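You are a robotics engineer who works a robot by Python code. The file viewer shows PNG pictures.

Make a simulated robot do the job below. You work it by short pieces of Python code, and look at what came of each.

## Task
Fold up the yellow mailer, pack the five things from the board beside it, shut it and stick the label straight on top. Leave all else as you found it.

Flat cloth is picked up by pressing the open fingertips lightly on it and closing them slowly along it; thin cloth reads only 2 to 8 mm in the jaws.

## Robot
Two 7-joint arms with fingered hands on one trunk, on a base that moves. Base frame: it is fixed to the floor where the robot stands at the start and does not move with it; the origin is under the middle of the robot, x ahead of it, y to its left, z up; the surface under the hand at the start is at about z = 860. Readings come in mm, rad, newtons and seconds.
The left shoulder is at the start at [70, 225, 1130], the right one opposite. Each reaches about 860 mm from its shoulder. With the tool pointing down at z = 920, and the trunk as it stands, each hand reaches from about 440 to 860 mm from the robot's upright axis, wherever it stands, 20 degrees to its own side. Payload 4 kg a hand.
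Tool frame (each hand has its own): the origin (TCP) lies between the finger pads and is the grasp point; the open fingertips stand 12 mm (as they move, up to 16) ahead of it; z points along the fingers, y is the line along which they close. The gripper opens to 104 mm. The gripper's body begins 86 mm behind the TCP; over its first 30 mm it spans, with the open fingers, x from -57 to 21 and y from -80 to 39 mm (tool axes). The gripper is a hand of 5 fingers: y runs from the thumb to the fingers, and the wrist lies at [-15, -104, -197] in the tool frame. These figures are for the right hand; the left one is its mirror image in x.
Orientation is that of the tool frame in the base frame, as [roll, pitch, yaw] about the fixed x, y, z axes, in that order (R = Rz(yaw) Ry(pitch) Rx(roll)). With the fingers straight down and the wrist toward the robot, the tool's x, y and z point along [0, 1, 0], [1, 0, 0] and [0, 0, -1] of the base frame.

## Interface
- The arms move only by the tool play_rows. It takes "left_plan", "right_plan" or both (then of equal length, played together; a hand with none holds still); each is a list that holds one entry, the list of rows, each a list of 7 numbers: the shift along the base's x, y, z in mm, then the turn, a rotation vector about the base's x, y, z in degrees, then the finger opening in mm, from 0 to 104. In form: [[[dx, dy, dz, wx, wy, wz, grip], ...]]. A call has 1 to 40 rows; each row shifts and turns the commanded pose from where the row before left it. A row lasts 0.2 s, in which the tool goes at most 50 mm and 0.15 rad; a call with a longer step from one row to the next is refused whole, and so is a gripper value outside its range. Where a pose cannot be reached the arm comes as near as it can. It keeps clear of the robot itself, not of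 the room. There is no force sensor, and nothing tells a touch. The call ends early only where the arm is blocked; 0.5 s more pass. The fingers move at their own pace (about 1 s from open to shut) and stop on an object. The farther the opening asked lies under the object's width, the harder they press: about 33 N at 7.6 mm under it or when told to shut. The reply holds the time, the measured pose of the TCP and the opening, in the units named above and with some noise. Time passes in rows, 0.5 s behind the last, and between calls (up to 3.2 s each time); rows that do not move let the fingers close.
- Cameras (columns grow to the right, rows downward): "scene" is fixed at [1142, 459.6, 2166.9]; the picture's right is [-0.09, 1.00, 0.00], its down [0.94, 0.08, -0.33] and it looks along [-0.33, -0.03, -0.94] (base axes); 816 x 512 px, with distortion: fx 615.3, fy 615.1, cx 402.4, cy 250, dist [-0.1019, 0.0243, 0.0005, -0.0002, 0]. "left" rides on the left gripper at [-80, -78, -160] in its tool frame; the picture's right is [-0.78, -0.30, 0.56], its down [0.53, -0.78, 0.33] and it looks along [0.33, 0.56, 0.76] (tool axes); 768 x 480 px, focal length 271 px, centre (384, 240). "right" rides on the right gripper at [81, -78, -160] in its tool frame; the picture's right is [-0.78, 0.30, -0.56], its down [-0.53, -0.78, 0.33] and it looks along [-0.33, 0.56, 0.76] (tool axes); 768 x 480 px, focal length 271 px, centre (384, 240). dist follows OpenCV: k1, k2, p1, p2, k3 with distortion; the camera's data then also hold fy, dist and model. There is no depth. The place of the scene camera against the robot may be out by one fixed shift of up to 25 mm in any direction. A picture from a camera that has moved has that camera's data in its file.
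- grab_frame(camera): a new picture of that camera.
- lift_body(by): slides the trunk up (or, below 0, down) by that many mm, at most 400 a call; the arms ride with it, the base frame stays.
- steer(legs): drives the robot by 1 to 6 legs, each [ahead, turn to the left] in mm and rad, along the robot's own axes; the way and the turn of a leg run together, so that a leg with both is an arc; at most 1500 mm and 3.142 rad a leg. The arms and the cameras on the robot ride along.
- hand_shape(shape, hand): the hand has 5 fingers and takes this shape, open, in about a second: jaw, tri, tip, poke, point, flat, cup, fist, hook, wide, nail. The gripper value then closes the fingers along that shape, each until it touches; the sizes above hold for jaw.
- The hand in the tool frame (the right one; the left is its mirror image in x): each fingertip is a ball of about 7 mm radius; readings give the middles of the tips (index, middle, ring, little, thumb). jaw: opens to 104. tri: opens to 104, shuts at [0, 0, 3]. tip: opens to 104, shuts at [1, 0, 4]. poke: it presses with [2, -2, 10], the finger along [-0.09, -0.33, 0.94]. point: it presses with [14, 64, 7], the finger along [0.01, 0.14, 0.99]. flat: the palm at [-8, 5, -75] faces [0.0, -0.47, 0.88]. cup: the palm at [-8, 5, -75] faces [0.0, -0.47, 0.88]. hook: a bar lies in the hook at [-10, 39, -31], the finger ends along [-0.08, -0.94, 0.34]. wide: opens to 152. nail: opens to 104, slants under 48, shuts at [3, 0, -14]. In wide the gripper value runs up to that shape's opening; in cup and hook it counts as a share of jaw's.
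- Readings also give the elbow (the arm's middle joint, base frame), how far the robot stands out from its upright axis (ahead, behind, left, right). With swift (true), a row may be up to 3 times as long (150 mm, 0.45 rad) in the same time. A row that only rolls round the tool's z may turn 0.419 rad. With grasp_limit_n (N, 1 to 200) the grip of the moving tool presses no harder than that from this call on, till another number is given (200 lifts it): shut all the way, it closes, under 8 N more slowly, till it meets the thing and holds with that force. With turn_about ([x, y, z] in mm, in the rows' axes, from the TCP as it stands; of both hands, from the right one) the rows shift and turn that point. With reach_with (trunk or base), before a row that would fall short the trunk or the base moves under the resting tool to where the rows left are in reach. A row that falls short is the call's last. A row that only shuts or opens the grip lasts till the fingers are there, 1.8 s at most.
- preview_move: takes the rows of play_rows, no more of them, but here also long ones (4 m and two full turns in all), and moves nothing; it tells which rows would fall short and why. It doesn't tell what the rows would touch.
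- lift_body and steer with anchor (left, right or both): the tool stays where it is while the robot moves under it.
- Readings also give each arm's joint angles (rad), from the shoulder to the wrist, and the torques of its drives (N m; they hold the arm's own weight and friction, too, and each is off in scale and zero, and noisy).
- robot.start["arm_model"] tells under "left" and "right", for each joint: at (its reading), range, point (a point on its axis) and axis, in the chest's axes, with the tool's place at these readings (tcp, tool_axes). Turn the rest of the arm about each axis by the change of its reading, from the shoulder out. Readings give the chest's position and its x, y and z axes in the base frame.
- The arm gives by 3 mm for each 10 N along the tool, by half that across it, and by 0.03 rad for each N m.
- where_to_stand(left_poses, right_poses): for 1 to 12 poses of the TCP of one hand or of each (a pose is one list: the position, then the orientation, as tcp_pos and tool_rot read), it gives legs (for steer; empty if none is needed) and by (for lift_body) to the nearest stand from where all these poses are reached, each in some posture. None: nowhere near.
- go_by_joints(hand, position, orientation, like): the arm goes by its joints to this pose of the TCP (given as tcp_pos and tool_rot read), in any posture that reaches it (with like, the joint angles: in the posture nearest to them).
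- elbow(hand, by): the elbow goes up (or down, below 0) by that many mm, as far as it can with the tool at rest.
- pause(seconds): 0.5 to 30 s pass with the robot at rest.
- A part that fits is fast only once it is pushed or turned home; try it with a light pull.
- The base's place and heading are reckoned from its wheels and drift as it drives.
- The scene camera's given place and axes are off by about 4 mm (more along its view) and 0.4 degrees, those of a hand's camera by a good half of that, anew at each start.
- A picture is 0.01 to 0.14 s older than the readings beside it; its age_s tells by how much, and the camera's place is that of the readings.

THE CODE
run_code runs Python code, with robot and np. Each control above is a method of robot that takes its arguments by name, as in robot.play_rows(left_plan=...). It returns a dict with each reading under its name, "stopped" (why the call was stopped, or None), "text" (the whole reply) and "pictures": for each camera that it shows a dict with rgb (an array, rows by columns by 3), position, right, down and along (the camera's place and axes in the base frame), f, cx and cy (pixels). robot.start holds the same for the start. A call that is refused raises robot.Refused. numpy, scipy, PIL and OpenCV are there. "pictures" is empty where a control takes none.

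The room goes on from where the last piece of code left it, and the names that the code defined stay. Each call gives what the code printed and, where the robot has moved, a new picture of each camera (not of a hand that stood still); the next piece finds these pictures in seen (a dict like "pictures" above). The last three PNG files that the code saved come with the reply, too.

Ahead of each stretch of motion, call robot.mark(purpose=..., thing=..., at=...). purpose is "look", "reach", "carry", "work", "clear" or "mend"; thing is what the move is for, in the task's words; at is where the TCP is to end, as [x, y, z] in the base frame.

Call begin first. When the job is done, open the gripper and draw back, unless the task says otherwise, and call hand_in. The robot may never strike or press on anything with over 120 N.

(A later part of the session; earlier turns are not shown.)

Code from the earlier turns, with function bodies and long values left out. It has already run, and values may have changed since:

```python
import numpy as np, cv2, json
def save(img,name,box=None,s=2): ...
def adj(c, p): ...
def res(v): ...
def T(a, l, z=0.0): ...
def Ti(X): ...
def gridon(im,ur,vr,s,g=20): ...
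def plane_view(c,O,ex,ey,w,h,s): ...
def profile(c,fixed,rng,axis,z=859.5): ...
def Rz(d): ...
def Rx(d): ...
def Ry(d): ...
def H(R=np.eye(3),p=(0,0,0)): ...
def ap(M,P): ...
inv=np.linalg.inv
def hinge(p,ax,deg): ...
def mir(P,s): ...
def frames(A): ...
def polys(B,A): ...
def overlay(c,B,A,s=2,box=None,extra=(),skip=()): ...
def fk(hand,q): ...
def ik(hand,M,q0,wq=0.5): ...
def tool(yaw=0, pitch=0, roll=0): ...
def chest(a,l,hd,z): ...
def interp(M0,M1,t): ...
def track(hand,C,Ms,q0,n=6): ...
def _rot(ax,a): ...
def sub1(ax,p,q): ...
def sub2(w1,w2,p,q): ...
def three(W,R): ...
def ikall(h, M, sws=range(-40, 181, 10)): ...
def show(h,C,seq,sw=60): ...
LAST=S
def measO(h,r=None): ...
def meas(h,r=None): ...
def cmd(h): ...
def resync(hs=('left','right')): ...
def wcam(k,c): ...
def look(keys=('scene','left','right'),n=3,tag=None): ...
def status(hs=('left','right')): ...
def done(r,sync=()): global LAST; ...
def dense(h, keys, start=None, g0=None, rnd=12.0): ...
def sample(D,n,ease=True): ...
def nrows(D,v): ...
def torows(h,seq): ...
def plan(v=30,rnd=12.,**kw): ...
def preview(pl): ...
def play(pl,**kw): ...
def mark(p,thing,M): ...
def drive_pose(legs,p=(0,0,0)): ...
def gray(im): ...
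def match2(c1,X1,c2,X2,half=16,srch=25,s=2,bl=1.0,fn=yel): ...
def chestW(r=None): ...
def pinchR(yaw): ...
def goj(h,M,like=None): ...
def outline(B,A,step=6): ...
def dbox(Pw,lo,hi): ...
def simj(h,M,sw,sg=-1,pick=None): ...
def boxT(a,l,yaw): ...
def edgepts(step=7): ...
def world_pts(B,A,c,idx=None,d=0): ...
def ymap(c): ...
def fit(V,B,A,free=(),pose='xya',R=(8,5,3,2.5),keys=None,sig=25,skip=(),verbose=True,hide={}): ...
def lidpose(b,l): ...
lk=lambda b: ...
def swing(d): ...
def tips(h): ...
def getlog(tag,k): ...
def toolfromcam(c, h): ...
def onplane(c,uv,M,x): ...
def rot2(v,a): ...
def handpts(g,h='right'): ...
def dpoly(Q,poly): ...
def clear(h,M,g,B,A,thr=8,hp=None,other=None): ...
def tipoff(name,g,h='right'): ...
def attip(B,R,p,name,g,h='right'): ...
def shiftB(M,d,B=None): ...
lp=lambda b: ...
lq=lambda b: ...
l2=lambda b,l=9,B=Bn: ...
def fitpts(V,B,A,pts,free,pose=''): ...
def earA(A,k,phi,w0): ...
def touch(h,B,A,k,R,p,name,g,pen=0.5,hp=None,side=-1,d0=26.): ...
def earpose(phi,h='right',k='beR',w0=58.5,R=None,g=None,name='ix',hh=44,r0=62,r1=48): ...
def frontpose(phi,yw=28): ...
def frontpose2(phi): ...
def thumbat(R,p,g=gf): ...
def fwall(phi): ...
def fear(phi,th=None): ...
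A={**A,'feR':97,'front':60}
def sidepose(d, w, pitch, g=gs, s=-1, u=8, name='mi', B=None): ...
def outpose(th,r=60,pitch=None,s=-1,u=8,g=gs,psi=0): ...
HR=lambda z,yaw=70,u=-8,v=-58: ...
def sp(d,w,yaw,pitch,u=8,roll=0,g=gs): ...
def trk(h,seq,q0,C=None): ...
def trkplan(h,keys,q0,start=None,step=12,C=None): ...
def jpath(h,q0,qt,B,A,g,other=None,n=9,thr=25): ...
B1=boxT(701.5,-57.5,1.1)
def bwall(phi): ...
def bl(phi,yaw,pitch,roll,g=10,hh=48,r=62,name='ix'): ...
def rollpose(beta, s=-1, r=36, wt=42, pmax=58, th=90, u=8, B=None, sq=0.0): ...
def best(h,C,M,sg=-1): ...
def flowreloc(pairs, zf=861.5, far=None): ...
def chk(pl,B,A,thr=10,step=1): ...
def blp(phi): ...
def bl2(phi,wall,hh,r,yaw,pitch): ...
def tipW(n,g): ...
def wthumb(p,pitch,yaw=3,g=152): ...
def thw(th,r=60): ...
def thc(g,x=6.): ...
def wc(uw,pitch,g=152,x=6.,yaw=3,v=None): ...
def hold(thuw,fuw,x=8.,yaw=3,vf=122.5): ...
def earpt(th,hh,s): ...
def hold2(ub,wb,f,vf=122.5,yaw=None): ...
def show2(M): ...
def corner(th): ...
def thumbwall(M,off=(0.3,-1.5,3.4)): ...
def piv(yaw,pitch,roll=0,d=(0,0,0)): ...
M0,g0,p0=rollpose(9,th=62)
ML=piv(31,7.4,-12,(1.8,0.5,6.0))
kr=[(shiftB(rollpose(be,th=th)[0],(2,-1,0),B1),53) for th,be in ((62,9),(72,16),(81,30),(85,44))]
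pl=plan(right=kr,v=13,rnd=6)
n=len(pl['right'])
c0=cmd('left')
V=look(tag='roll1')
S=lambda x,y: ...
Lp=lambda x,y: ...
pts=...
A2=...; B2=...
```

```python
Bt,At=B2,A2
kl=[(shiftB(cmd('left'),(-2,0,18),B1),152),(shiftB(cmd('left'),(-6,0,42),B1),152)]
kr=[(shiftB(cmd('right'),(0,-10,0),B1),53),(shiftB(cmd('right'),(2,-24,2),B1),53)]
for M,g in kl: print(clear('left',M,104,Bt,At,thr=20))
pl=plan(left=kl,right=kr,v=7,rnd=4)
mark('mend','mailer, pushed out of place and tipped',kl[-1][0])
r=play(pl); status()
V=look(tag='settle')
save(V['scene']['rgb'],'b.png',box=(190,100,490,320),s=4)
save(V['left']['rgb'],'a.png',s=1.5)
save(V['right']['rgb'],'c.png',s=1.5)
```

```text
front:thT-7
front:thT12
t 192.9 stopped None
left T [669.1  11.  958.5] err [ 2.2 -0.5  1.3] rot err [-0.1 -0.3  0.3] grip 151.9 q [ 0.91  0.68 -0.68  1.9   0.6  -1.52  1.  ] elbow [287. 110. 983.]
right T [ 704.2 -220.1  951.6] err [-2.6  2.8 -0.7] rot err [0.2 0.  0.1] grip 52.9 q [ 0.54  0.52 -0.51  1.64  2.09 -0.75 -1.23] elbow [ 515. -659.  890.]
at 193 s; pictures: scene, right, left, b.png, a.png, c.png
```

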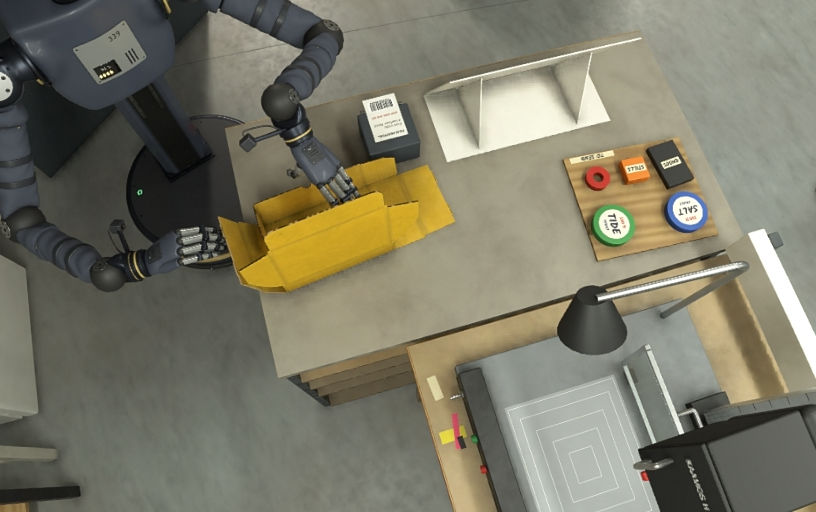

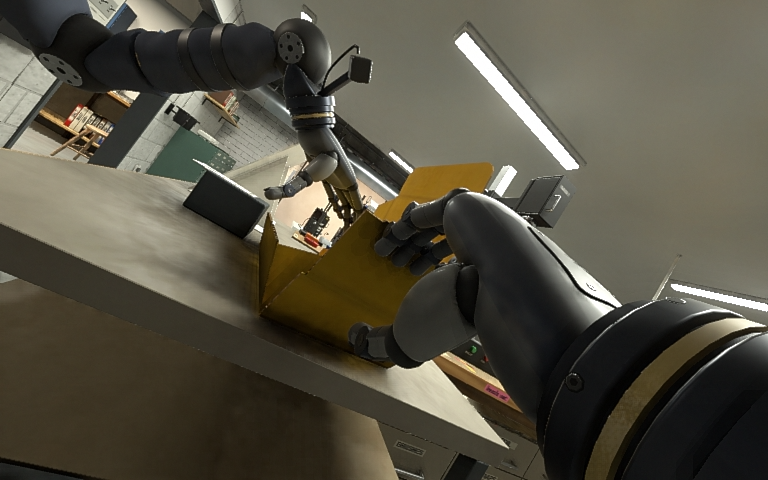

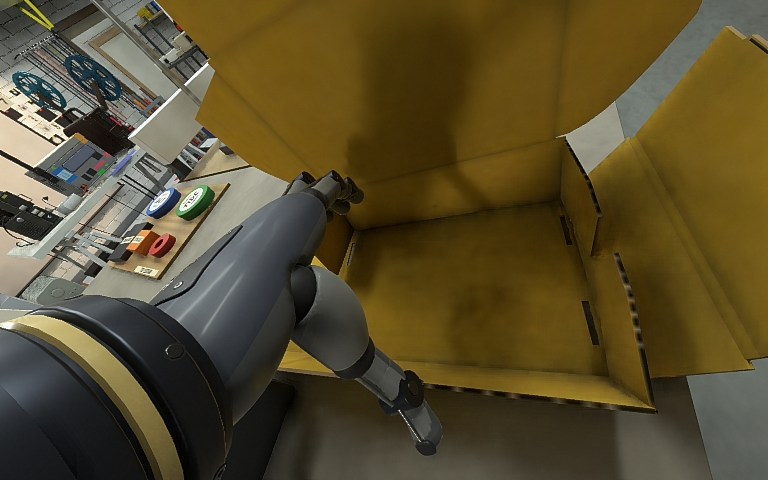

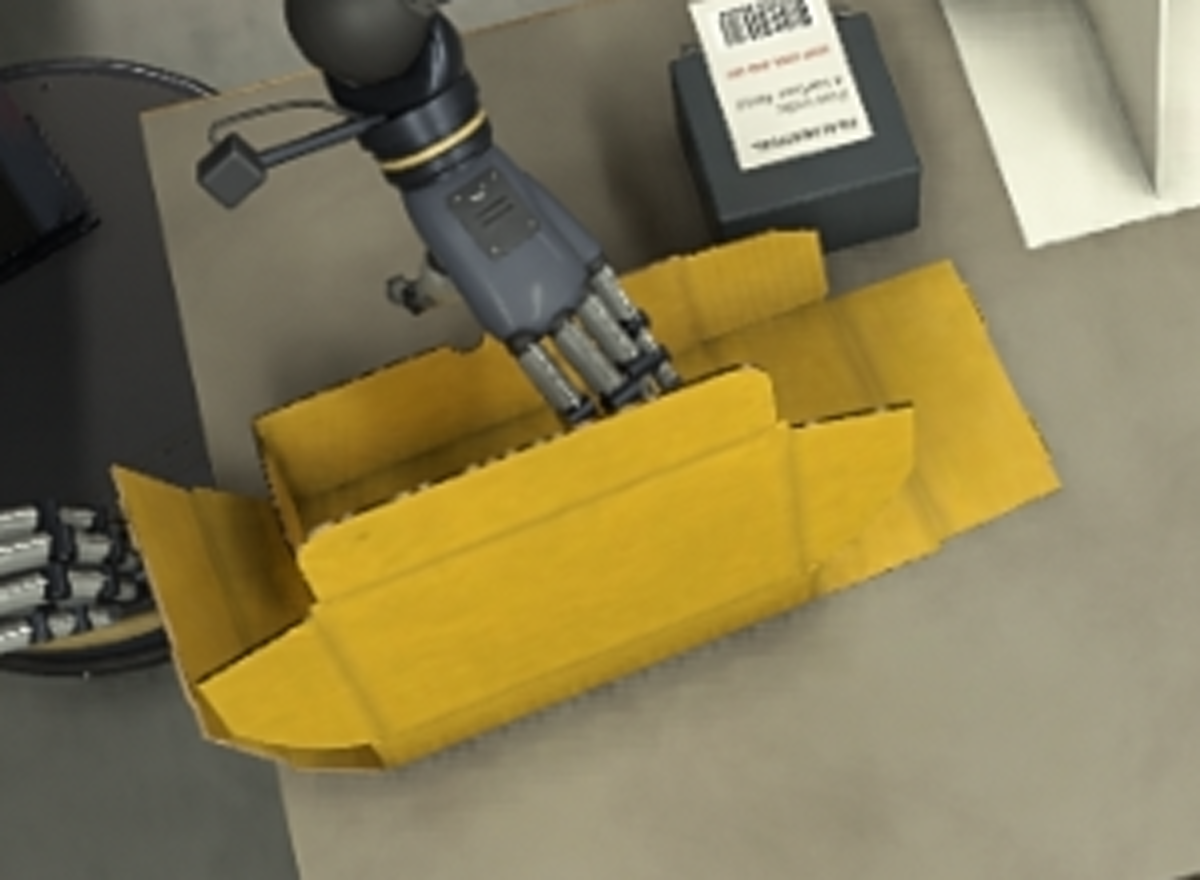

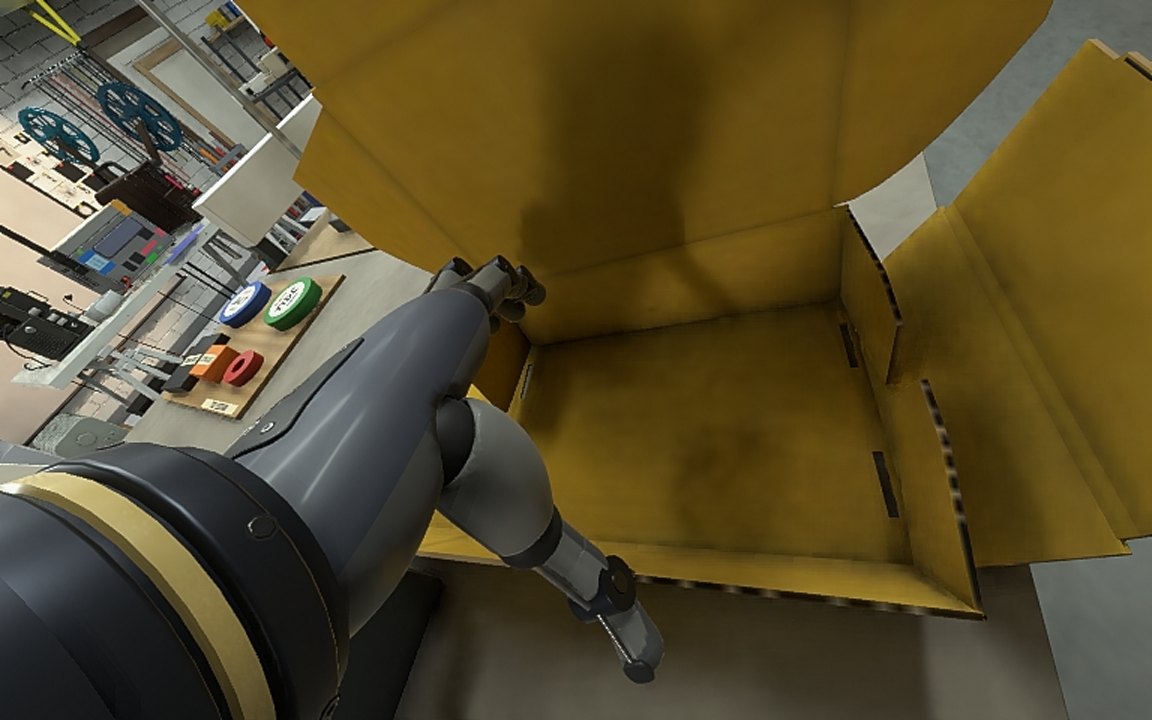

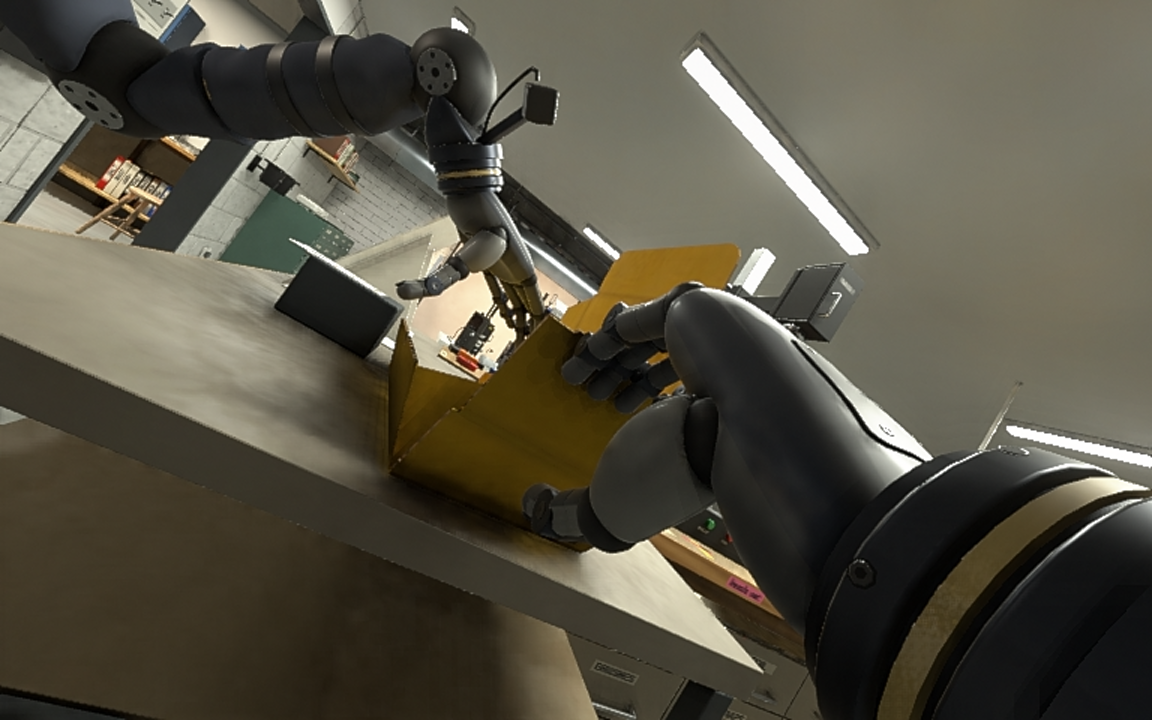

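```python
S=lambda x,y:(190+x/4-.375,100+y/4-.375)
pts=[('scene','base',(84.7,-128.7),S(386,769)),('scene','outR',(86,-202.8),S(288,766)),('scene','inR',(-79.5,-282),S(111,465)),('scene','inR',(79.5,-282),S(203,738)),('scene','front',(-155.5,-126.2),S(254,420)),('scene','feL',(-141,206.5),S(818,232)),('scene','inL',(-79.5,282),S(950,260)),('scene','inL',(79.5,282),S(1060,487)),
('scene','dustL',(295,183.3),S(912,406)),('scene','dustR',(295,-183.3),S(197,686)),('scene','lid',(324.1,-118),S(311,612)),('scene','lid',(324.1,118),S(783,423)),('scene','base',(84.7,128.7),S(815,595)),
('left','base',(83,-125),Lp(840,301)),('left','base',(-83,-125),Lp(912,563)),('left','base',(83,125),Lp(531,346)),('left','back',(158.4,-126.2),Lp(846,207)),('left','front',(-155.5,-126.2),Lp(984,616)),('left','outR',(86,-202.8),Lp(941,208)),('left','outR',(-86,-202.8),Lp(1130,552)),('left','inR',(79.5,-282),Lp(1093,41)),('left','dustL',(295,183.3),Lp(294,179)),('left','beR',(141.7,-206),Lp(899,323)),('left','feR',(-138.5,-206),Lp(925,381)),
('right','base',(-84.7,-128.7),Lp(391,473)),('right','inR',(-79.5,-282),Lp(548,316))]
B2,A2=fitpts(V,boxT(726,12,11),{**A,'outR':62,'brR':4,'inR':4,'back':80,'front':74},pts,['back','lid','front','outR','inR','dustR','dustL','feL','beR','feR'],'xya')
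B3,A3=fitpts(V,B2,A2,pts,['back','lid','front','outR','inR','dustR','dustL','feL','beR','feR'],'xyzrpa')
save(overlay(V['scene'],B2,A2,s=4,box=(190,100,490,320)),'a.png',s=1)
save(overlay(V['left'],B2,A2,s=1.5),'b.png',s=1)
print(ap(inv(B2),tips('left')).round(1)); print(ap(inv(B2),tips('right')).round(1))
```

```text
box [722.5  11.3 861.2] rpy [0.  0.  8.3] {'back': 84.2, 'lid': 9.8, 'front': 71.1, 'outR': 55.8, 'inR': 12.2, 'dustR': -0.1, 'dustL': -1.3, 'feL': 4.7, 'beR': 84.8, 'feR': 86.2} res [-0.5 -0.4  0.4  0.6 -0.5 -0.6  0.4 -0.6 -1.1  0.3 -0.4  0.2 -0.7 -1.   0.2 -0.4  0.9 -0.4 -0.7  0.3  0.1 -0.4  1.   0.   0.4 -0.4 -1.  -1.1 -1.2  1.7 -0.8  0.8 -0.3 -2.4 -4.   0.9  1.7 -1.4  1.6
  4.2 -0.6 -7.1 -5.9 -4.1  0.   0.  -0.  -0.   1.8  1.5  5.1 -1.7]
box [722.9  10.4 858.7] rpy [0.  0.6 8.2] {'back': 83.5, 'lid': 12.3, 'front': 70.9, 'outR': 56.6, 'inR': 10.4, 'dustR': 0.2, 'dustL': -1.5, 'feL': 3.4, 'beR': 85.2, 'feR': 86.6} res [-0.7  0.3  0.7  1.2 -0.7  0.5  0.3  0.7 -1.2  0.9 -0.8  0.4 -1.  -0.4 -0.2  0.6  0.2  0.4 -1.1  0.4 -0.4 -0.3  0.1  0.4 -0.   0.4  0.1  0.8 -0.1  2.2  1.1  1.8  0.6 -0.5 -3.   0.4  1.1  0.9 -0.4
  3.4 -1.1 -2.7 -1.8 -0.9 -0.  -0.2  0.   0.9  0.7  3.5  5.7  1.1]
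[[  20.5   37.2  122.4]
 [  14.7   52.8  119.3]
 [   8.    68.2  119.1]
 [  -8.3   85.4  133.3]
 [-132.5  -24.   100.6]]
[[ -55.  -204.5  116.6]
 [ -38.  -206.3  117.4]
 [ -22.8 -212.3  117.9]
 [  -7.2 -222.8  127.1]
 [ -53.1 -241.7   59.8]]
at 193 s; pictures: a.png, b.png
```

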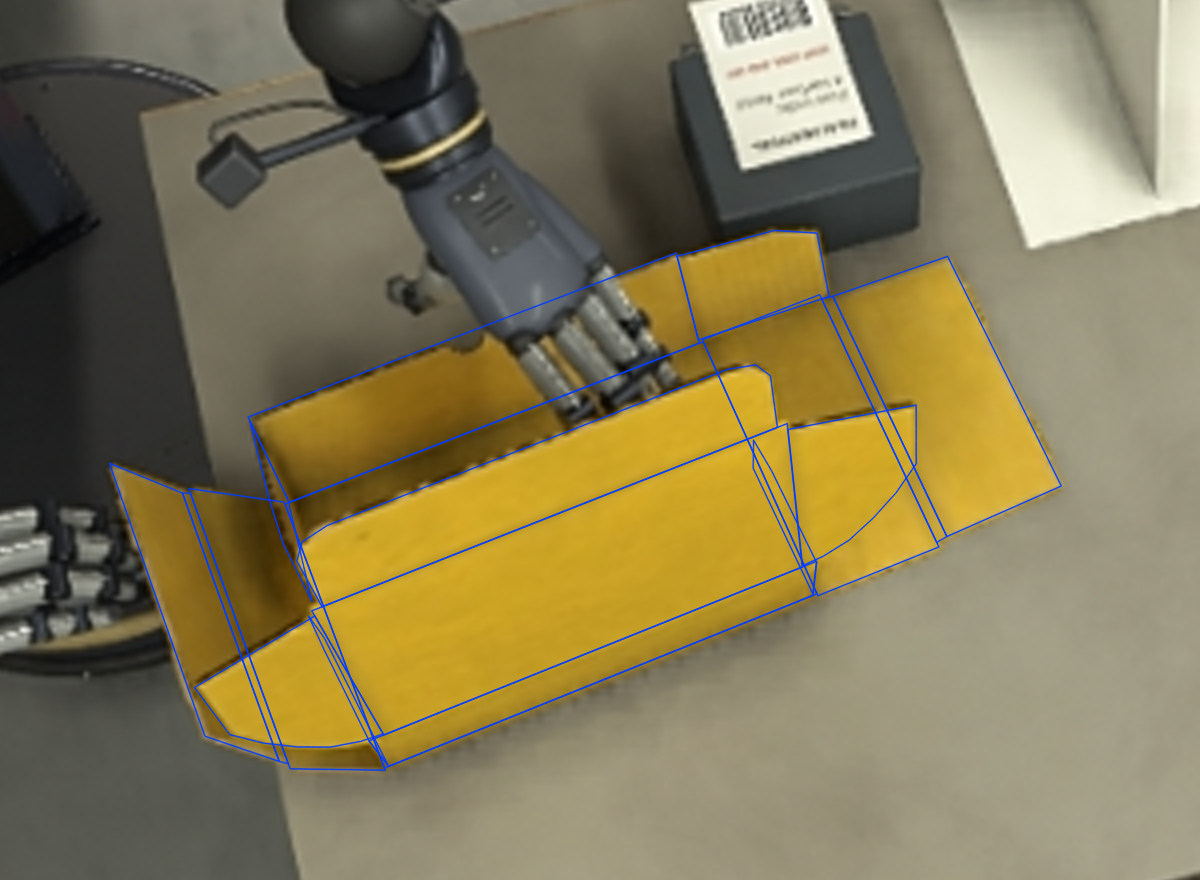

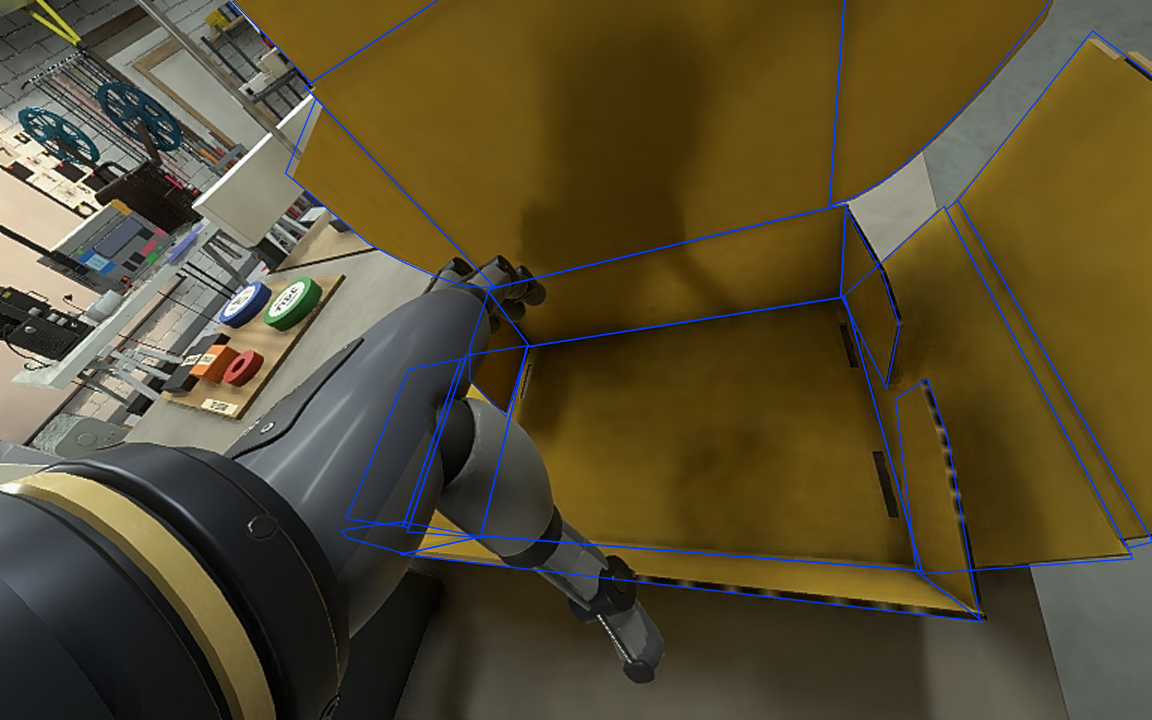

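```python
B1=boxT(722.5,11,8.3); A.update({k:float(v) for k,v in A2.items()}); A.update(outR=56,brR=6,inR=8,beL=88)
for BB,AA in ((B2,A2),(B3,A3)):
    print(ap(frames(AA)['dustR'],np.array([[186,-159,0],[231,-183.3,0],[295,-183.3,0]])).round(1).tolist())
HL=lambda z,yaw=-3,u=2,v=36: B1@H(tool(yaw,0,0),(u,v,z))
kl=[(B1@H(tool(10,3,-5),(-22,26,104)),80),(HL(84),46),(HL(40),44),(HL(7.5),44)]
M0,g0,p0=rollpose(13,th=56)
kr=[(shiftB(M0,(0,-10,0),B1),53)]
pl=plan(left=kl,right=kr,v=20)
for i in range(len(pl['left'])): print(i,round(pl['left'][i][1]),ap(inv(B1),pl['left'][i][0][:3,3]).round(),clear('left',pl['left'][i][0],min(104,pl['left'][i][1]),B1,A,thr=25),'|',clear('right',pl['right'][i][0],53,B1,A,thr=20))
preview(pl)
RP=[(56,13),(68,18),(79,30),(85,46),(88,70),(90,95),(90,120),(90,150),(90,180)]
for th,be in RP:
    M,g,p=rollpose(be,th=th); Aa={**A,'outR':th,'brR':be/2,'inR':be/2}; print(th,be,[x for x in clear('right',M,g,B1,Aa,thr=30,other=('left',HL(14),44)).split() if x[:3] in('OTH','lid','dus','tab')],'| L',[x for x in clear('left',HL(14),44,B1,Aa,thr=45).split() if x[:3]=='inR'])
Q,E=trkplan('right',kr+[(rollpose(be,th=th)[0],50) for th,be in RP],LAST['right_joint angles']); print(E.max(),Q.min(0).round(2),Q.max(0).round(2))
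```

```text
[[90.3, -159.0, 100.9], [87.2, -183.3, 145.8], [82.7, -183.3, 209.6]]
[[90.1, -159.0, 100.7], [85.5, -183.3, 145.4], [79.1, -183.3, 209.1]]
0 142 [-50.  11.  97.] front:thT10 | inR:ixT6
1 125 [-42.  15.  99.] front:thT14 | inR:ixT6
2 104 [-33.  20. 101.] front:thT22 | inR:ixT6
3 82 [-23.  25. 102.]  | inR:ixT7
4 70 [-15.  29.  98.]  | inR:ixT7
5 59 [-7. 32. 91.]  | inR:ixT8
6 48 [-1. 35. 83.]  | inR:ixT8
7 45 [ 2. 36. 68.]  | inR:ixT9
8 44 [ 2. 36. 49.]  | inR:ixT9
9 44 [ 2. 36. 31.] base:miT15 table:miT17 | inR:miT10
10 44 [ 2. 36. 16.] base:miT0 table:miT3 | inR:miT10
11 44 [ 2. 36.  8.] base:thT-7 table:miT-6 | inR:miT10
12 rows: every row is in reach
left fingertips at the last pose, as now bent (base frame): [[731.0, 322.0, 884.0], [725.0, 338.0, 884.0], [718.0, 352.0, 887.0], [704.0, 367.0, 907.0], [579.0, 256.0, 885.0]]
right fingertips at the last pose, as now bent (base frame): [[757.0, 76.0, 961.0], [772.0, 84.0, 961.0], [788.0, 88.0, 963.0], [806.0, 88.0, 971.0], [780.0, 46.0, 904.0]]
56 13 [] | L []
68 18 [] | L []
79 30 [] | L []
85 46 [] | L ['inR:cam38']
88 70 [] | L []
90 95 [] | L []
90 120 [] | L []
90 150 [] | L []
90 180 [] | L []
0.0004055405890487021 [ 0.58  0.03 -1.26  0.84  1.52 -1.29 -1.39] [ 1.42  0.5  -0.5   1.56  2.18 -0.83 -0.62]
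at 193 s; pictures: scene
```

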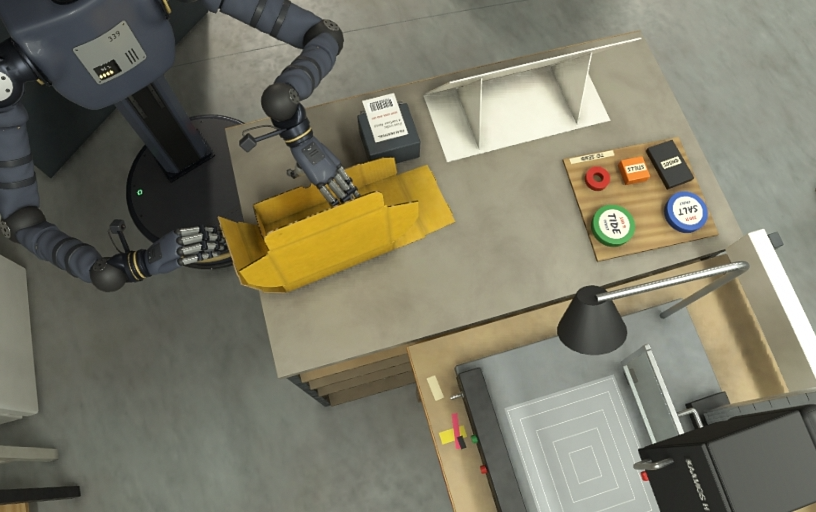

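```python
pl=plan(left=kl[:3],right=kr,v=20)
mark('reach','floor of the mailer, to hold it',HL(14))
r=play(pl); print(LAST['left_fingertips'],LAST['left_grip_width']); status()
tp=np.array(LAST['left_fingertips']); zt=tp[:,2].max(); print(zt,tp[4])
if abs(tp[4][2]-zt)<4 and abs(zt-4)<4:
    pl=plan(left=[(HL(7.0+zt-4),44)],v=14); r=play(pl); status(); print(ap(inv(B1),tips('left')).round(1))
V=look(tag='floor2')
save(overlay(V['scene'],B1,A,s=4,box=(190,100,490,320)),'a.png',s=1)
save(overlay(V['right'],B1,A,s=1.5),'b.png',s=1)
save(overlay(V['left'],B1,A,s=1.5),'c.png',s=1)
```

```text
[[-5.6, 28.1, 4.3], [11.0, 29.2, 4.1], [26.6, 29.8, 0.4], [42.1, 32.2, -12.0], [-0.1, -30.2, 2.9]] 41.7
t 195.6 stopped None
left T [718.5  47.4 903.1] err [-1.   0.2  1.9] rot err [-0.3 -0.4  0.3] grip 41.7 q [ 1.04  0.6  -0.79  1.45  0.86 -1.3   0.32] elbow [ 321.   98. 1003.]
right T [ 750.9 -212.9  934.9] err [-2.3  1.6  0.2] rot err [0.3 0.3 0. ] grip 52.9 q [ 0.71  0.4  -0.5   1.26  2.19 -1.04 -1.4 ] elbow [ 549. -610.  908.]
4.3 [ -0.1 -30.2   2.9]
t 197.1 stopped None
left T [718.7  45.8 873.6] err [-0.2 -1.2  5.1] rot err [-0.3 -0.6  0.3] grip 44.8 q [ 0.99  0.6  -0.8   1.43  0.84 -1.25  0.31] elbow [317.  97. 988.]
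right T [ 750.4 -213.1  935. ] err [-2.7  1.2  0.3] rot err [ 0.3  0.1 -0.1] grip 52.9 q [ 0.7   0.4  -0.5   1.25  2.19 -1.04 -1.4 ] elbow [ 549. -610.  908.]
[[ 30.7  27.8   8.3]
 [ 31.   44.6   8.4]
 [ 32.3  60.2  12. ]
 [ 35.4  75.7  24.2]
 [-28.9  36.3   9.3]]
at 197 s; pictures: scene, right, left, a.png, b.png, c.png
```

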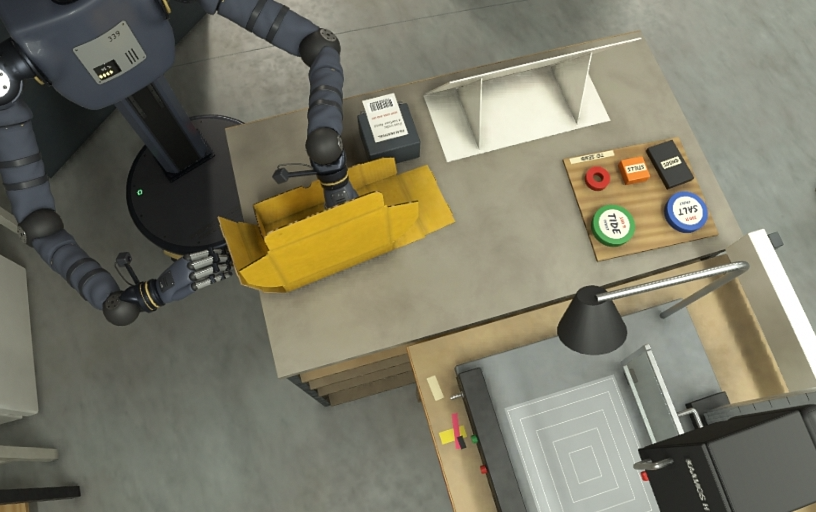

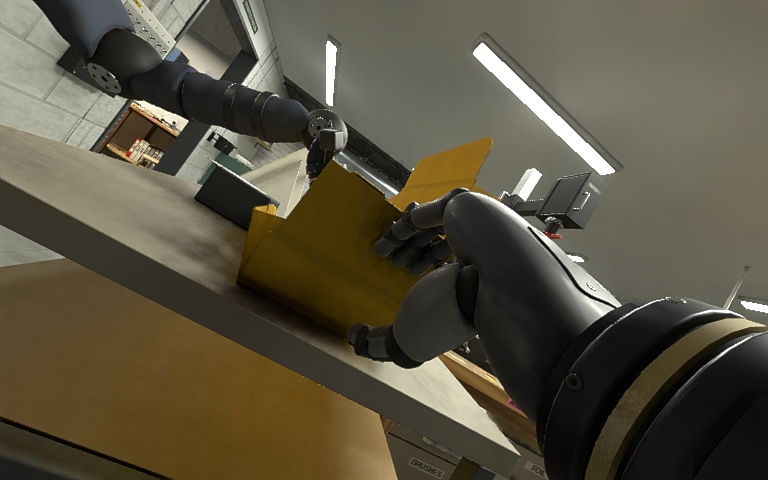

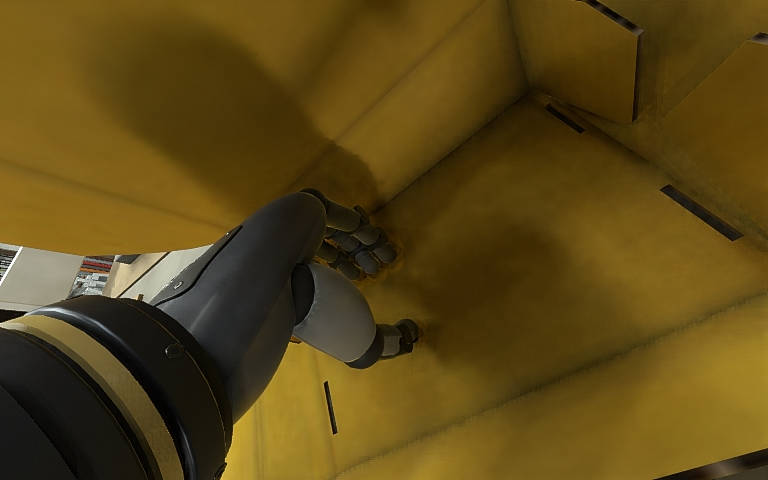

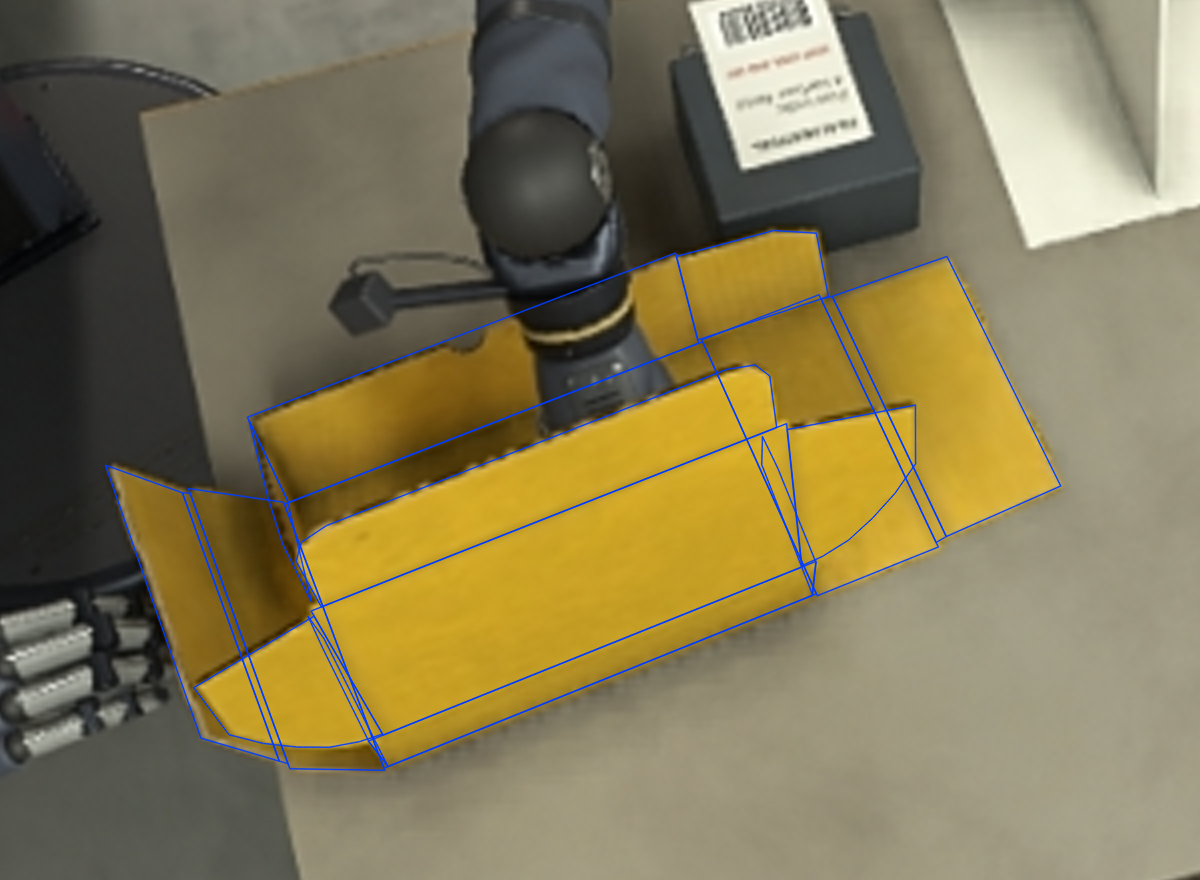

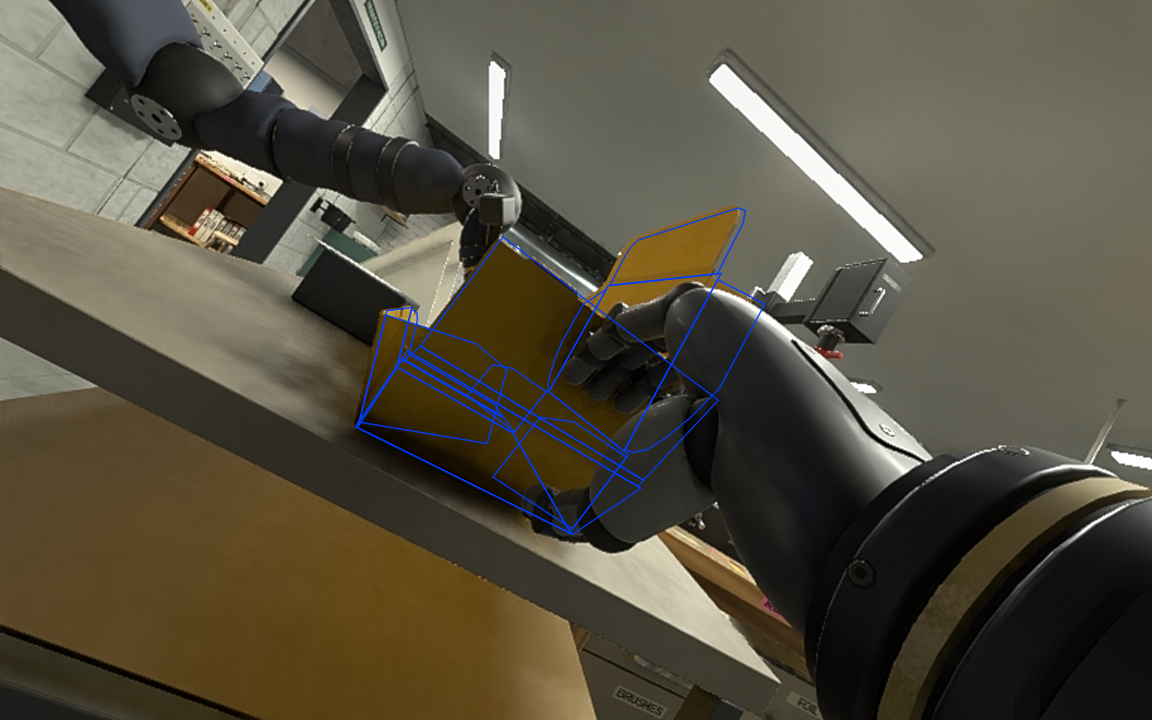

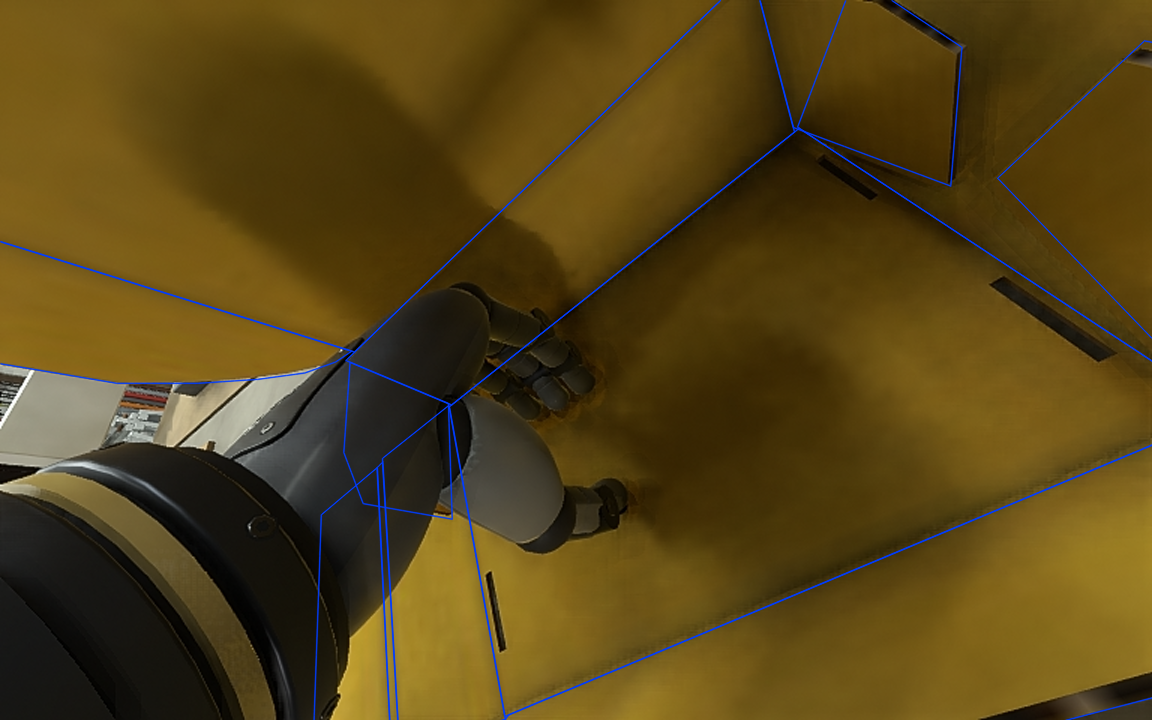

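```python
kr=[(rollpose(be,th=th)[0],53) for th,be in ((56,13),(66,17),(74,23))]
pl=plan(right=kr,v=13,rnd=5); n=len(pl['right']); pl['left']=[(HL(4.0),44)]*n
mark('work','right side wall of the mailer, rolling it in',rollpose(180)[0])
r=play(pl); status(); print(ap(inv(B1),tips('right')).round(1))
A.update(outR=74,brR=11,inR=12)
V=look(tag='roll1b')
save(overlay(V['scene'],B1,A,s=4,box=(190,100,490,320)),'a.png',s=1)
save(V['scene']['rgb'],'b.png',box=(215,200,315,300),s=9)
save(overlay(V['right'],B1,A,s=1.5),'c.png',s=1)
```

```text
t 199.4 stopped None
left T [718.4  45.  875.5] err [-0.2 -2.1 10.3] rot err [-0.4 -0.4  0.3] grip 44.5 q [ 0.99  0.6  -0.8   1.43  0.84 -1.25  0.31] elbow [318.  96. 986.]
right T [ 743.4 -161.9  952.5] err [-2.9  2.5  1.1] rot err [ 0.4  0.2 -0. ] grip 52.5 q [ 0.78  0.32 -0.56  1.22  2.15 -0.97 -1.38] elbow [ 557. -578.  916.]
[[ -10.8 -153.4  116.7]
 [   6.7 -152.7  118.4]
 [  22.5 -156.7  118.9]
 [  39.3 -165.3  128. ]
 [  -4.  -189.4   60.7]]
at 199 s; pictures: scene, right, a.png, b.png, c.png
```

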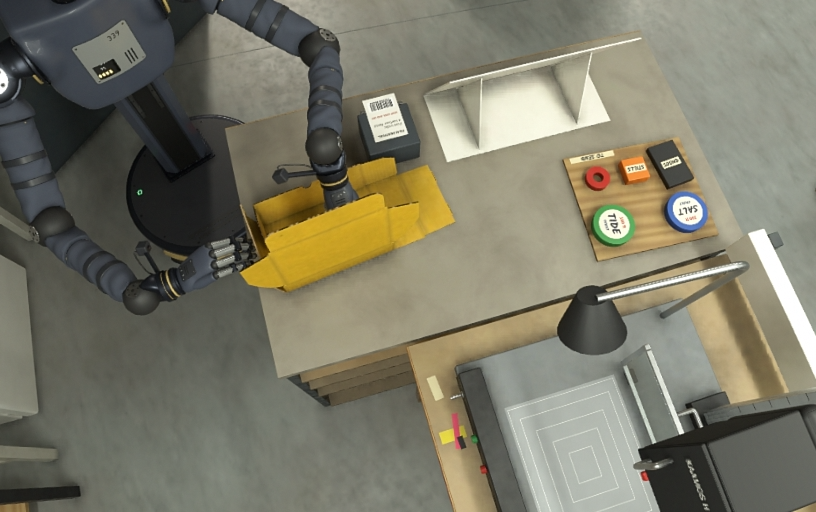

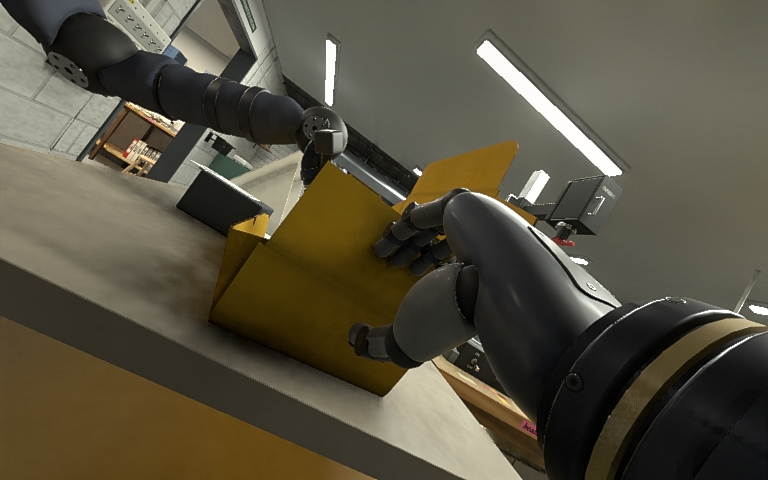

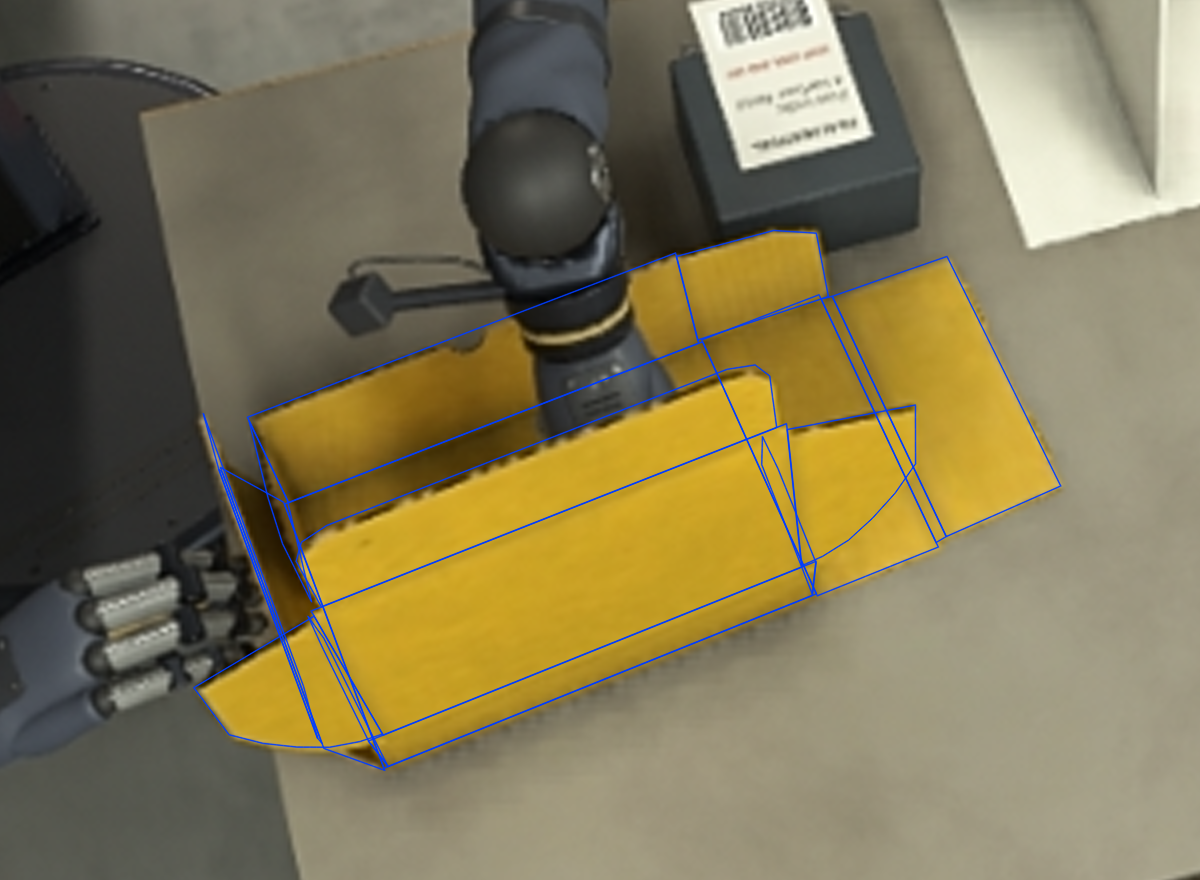

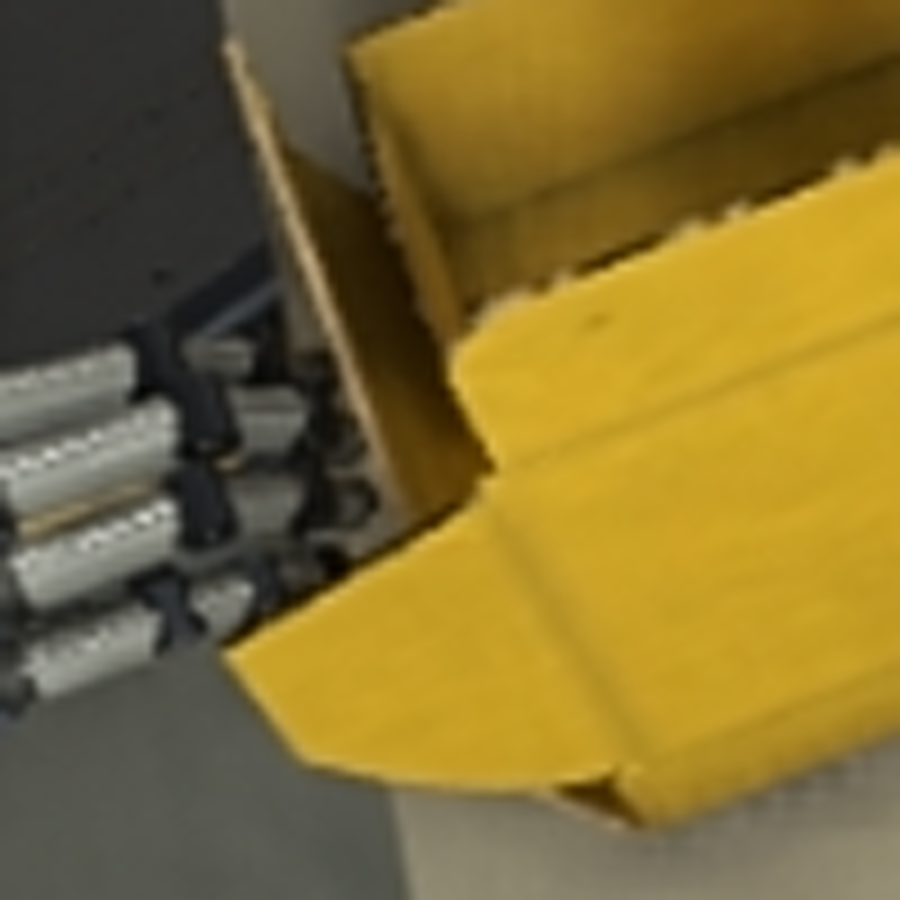

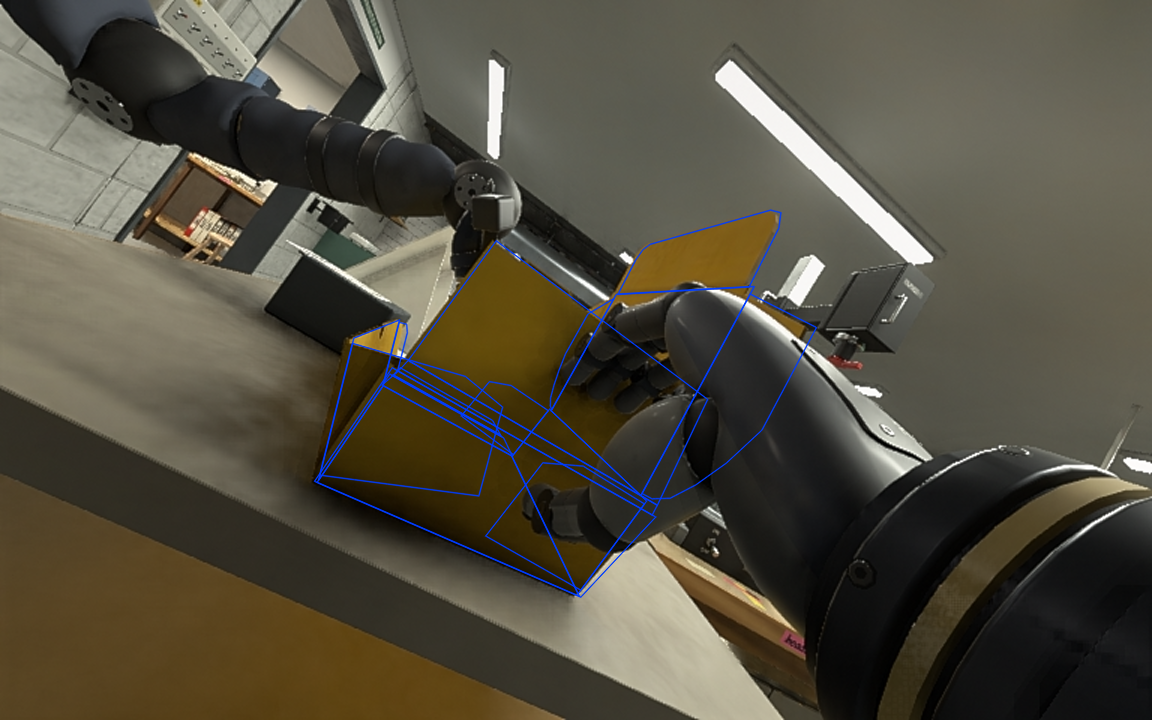

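```python
kr=[]
for th,be in ((80,36),(83,55),(85,75),(86,95)):
    M,g,p=rollpose(be,th=th); M=shiftB(M,(2,-1.5,-0.5),B1); kr.append((M,53)); print(th,be,round(g),round(p))
pl=plan(right=kr,v=13,rnd=5); preview(pl)
r=play(pl); status(); print(ap(inv(B1),tips('right')).round(1))
A.update(outR=86,brR=47,inR=48)
V=look(tag='roll2')
save(overlay(V['scene'],B1,A,s=6,box=(200,170,380,310)),'a.png',s=1)
save(V['left']['rgb'],'b.png',s=1.5)
save(overlay(V['right'],B1,A,s=1.5),'c.png',s=1)
```

```text
80 36 53 58
83 55 53 58
85 75 53 55
86 95 51 44
10 rows: every row is in reach
right fingertips at the last pose, as now bent (base frame): [[707.0, 173.0, 951.0], [721.0, 182.0, 951.0], [737.0, 186.0, 954.0], [754.0, 189.0, 964.0], [735.0, 133.0, 905.0]]
t 201.7 stopped None
left T [718.   44.7 875.5] err [-0.5 -2.5 10.3] rot err [-0.2 -0.4  0.3] grip 44.2 q [ 1.    0.6  -0.8   1.43  0.84 -1.25  0.31] elbow [318.  96. 990.]
right T [ 738.  -109.5  933.1] err [-1.7  0.9  2.7] rot err [1.  0.2 0. ] grip 53.6 q [ 0.94  0.27 -0.78  1.16  1.96 -0.88 -1.18] elbow [ 582. -549.  953.]
[[  -8.2  -94.1   92.6]
 [   9.1  -95.6   94.1]
 [  24.7  -98.    94.7]
 [  41.4 -104.2  105.7]
 [  -1.6 -143.7   45.8]]
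at 202 s; pictures: scene, right, a.png, b.png, c.png
```

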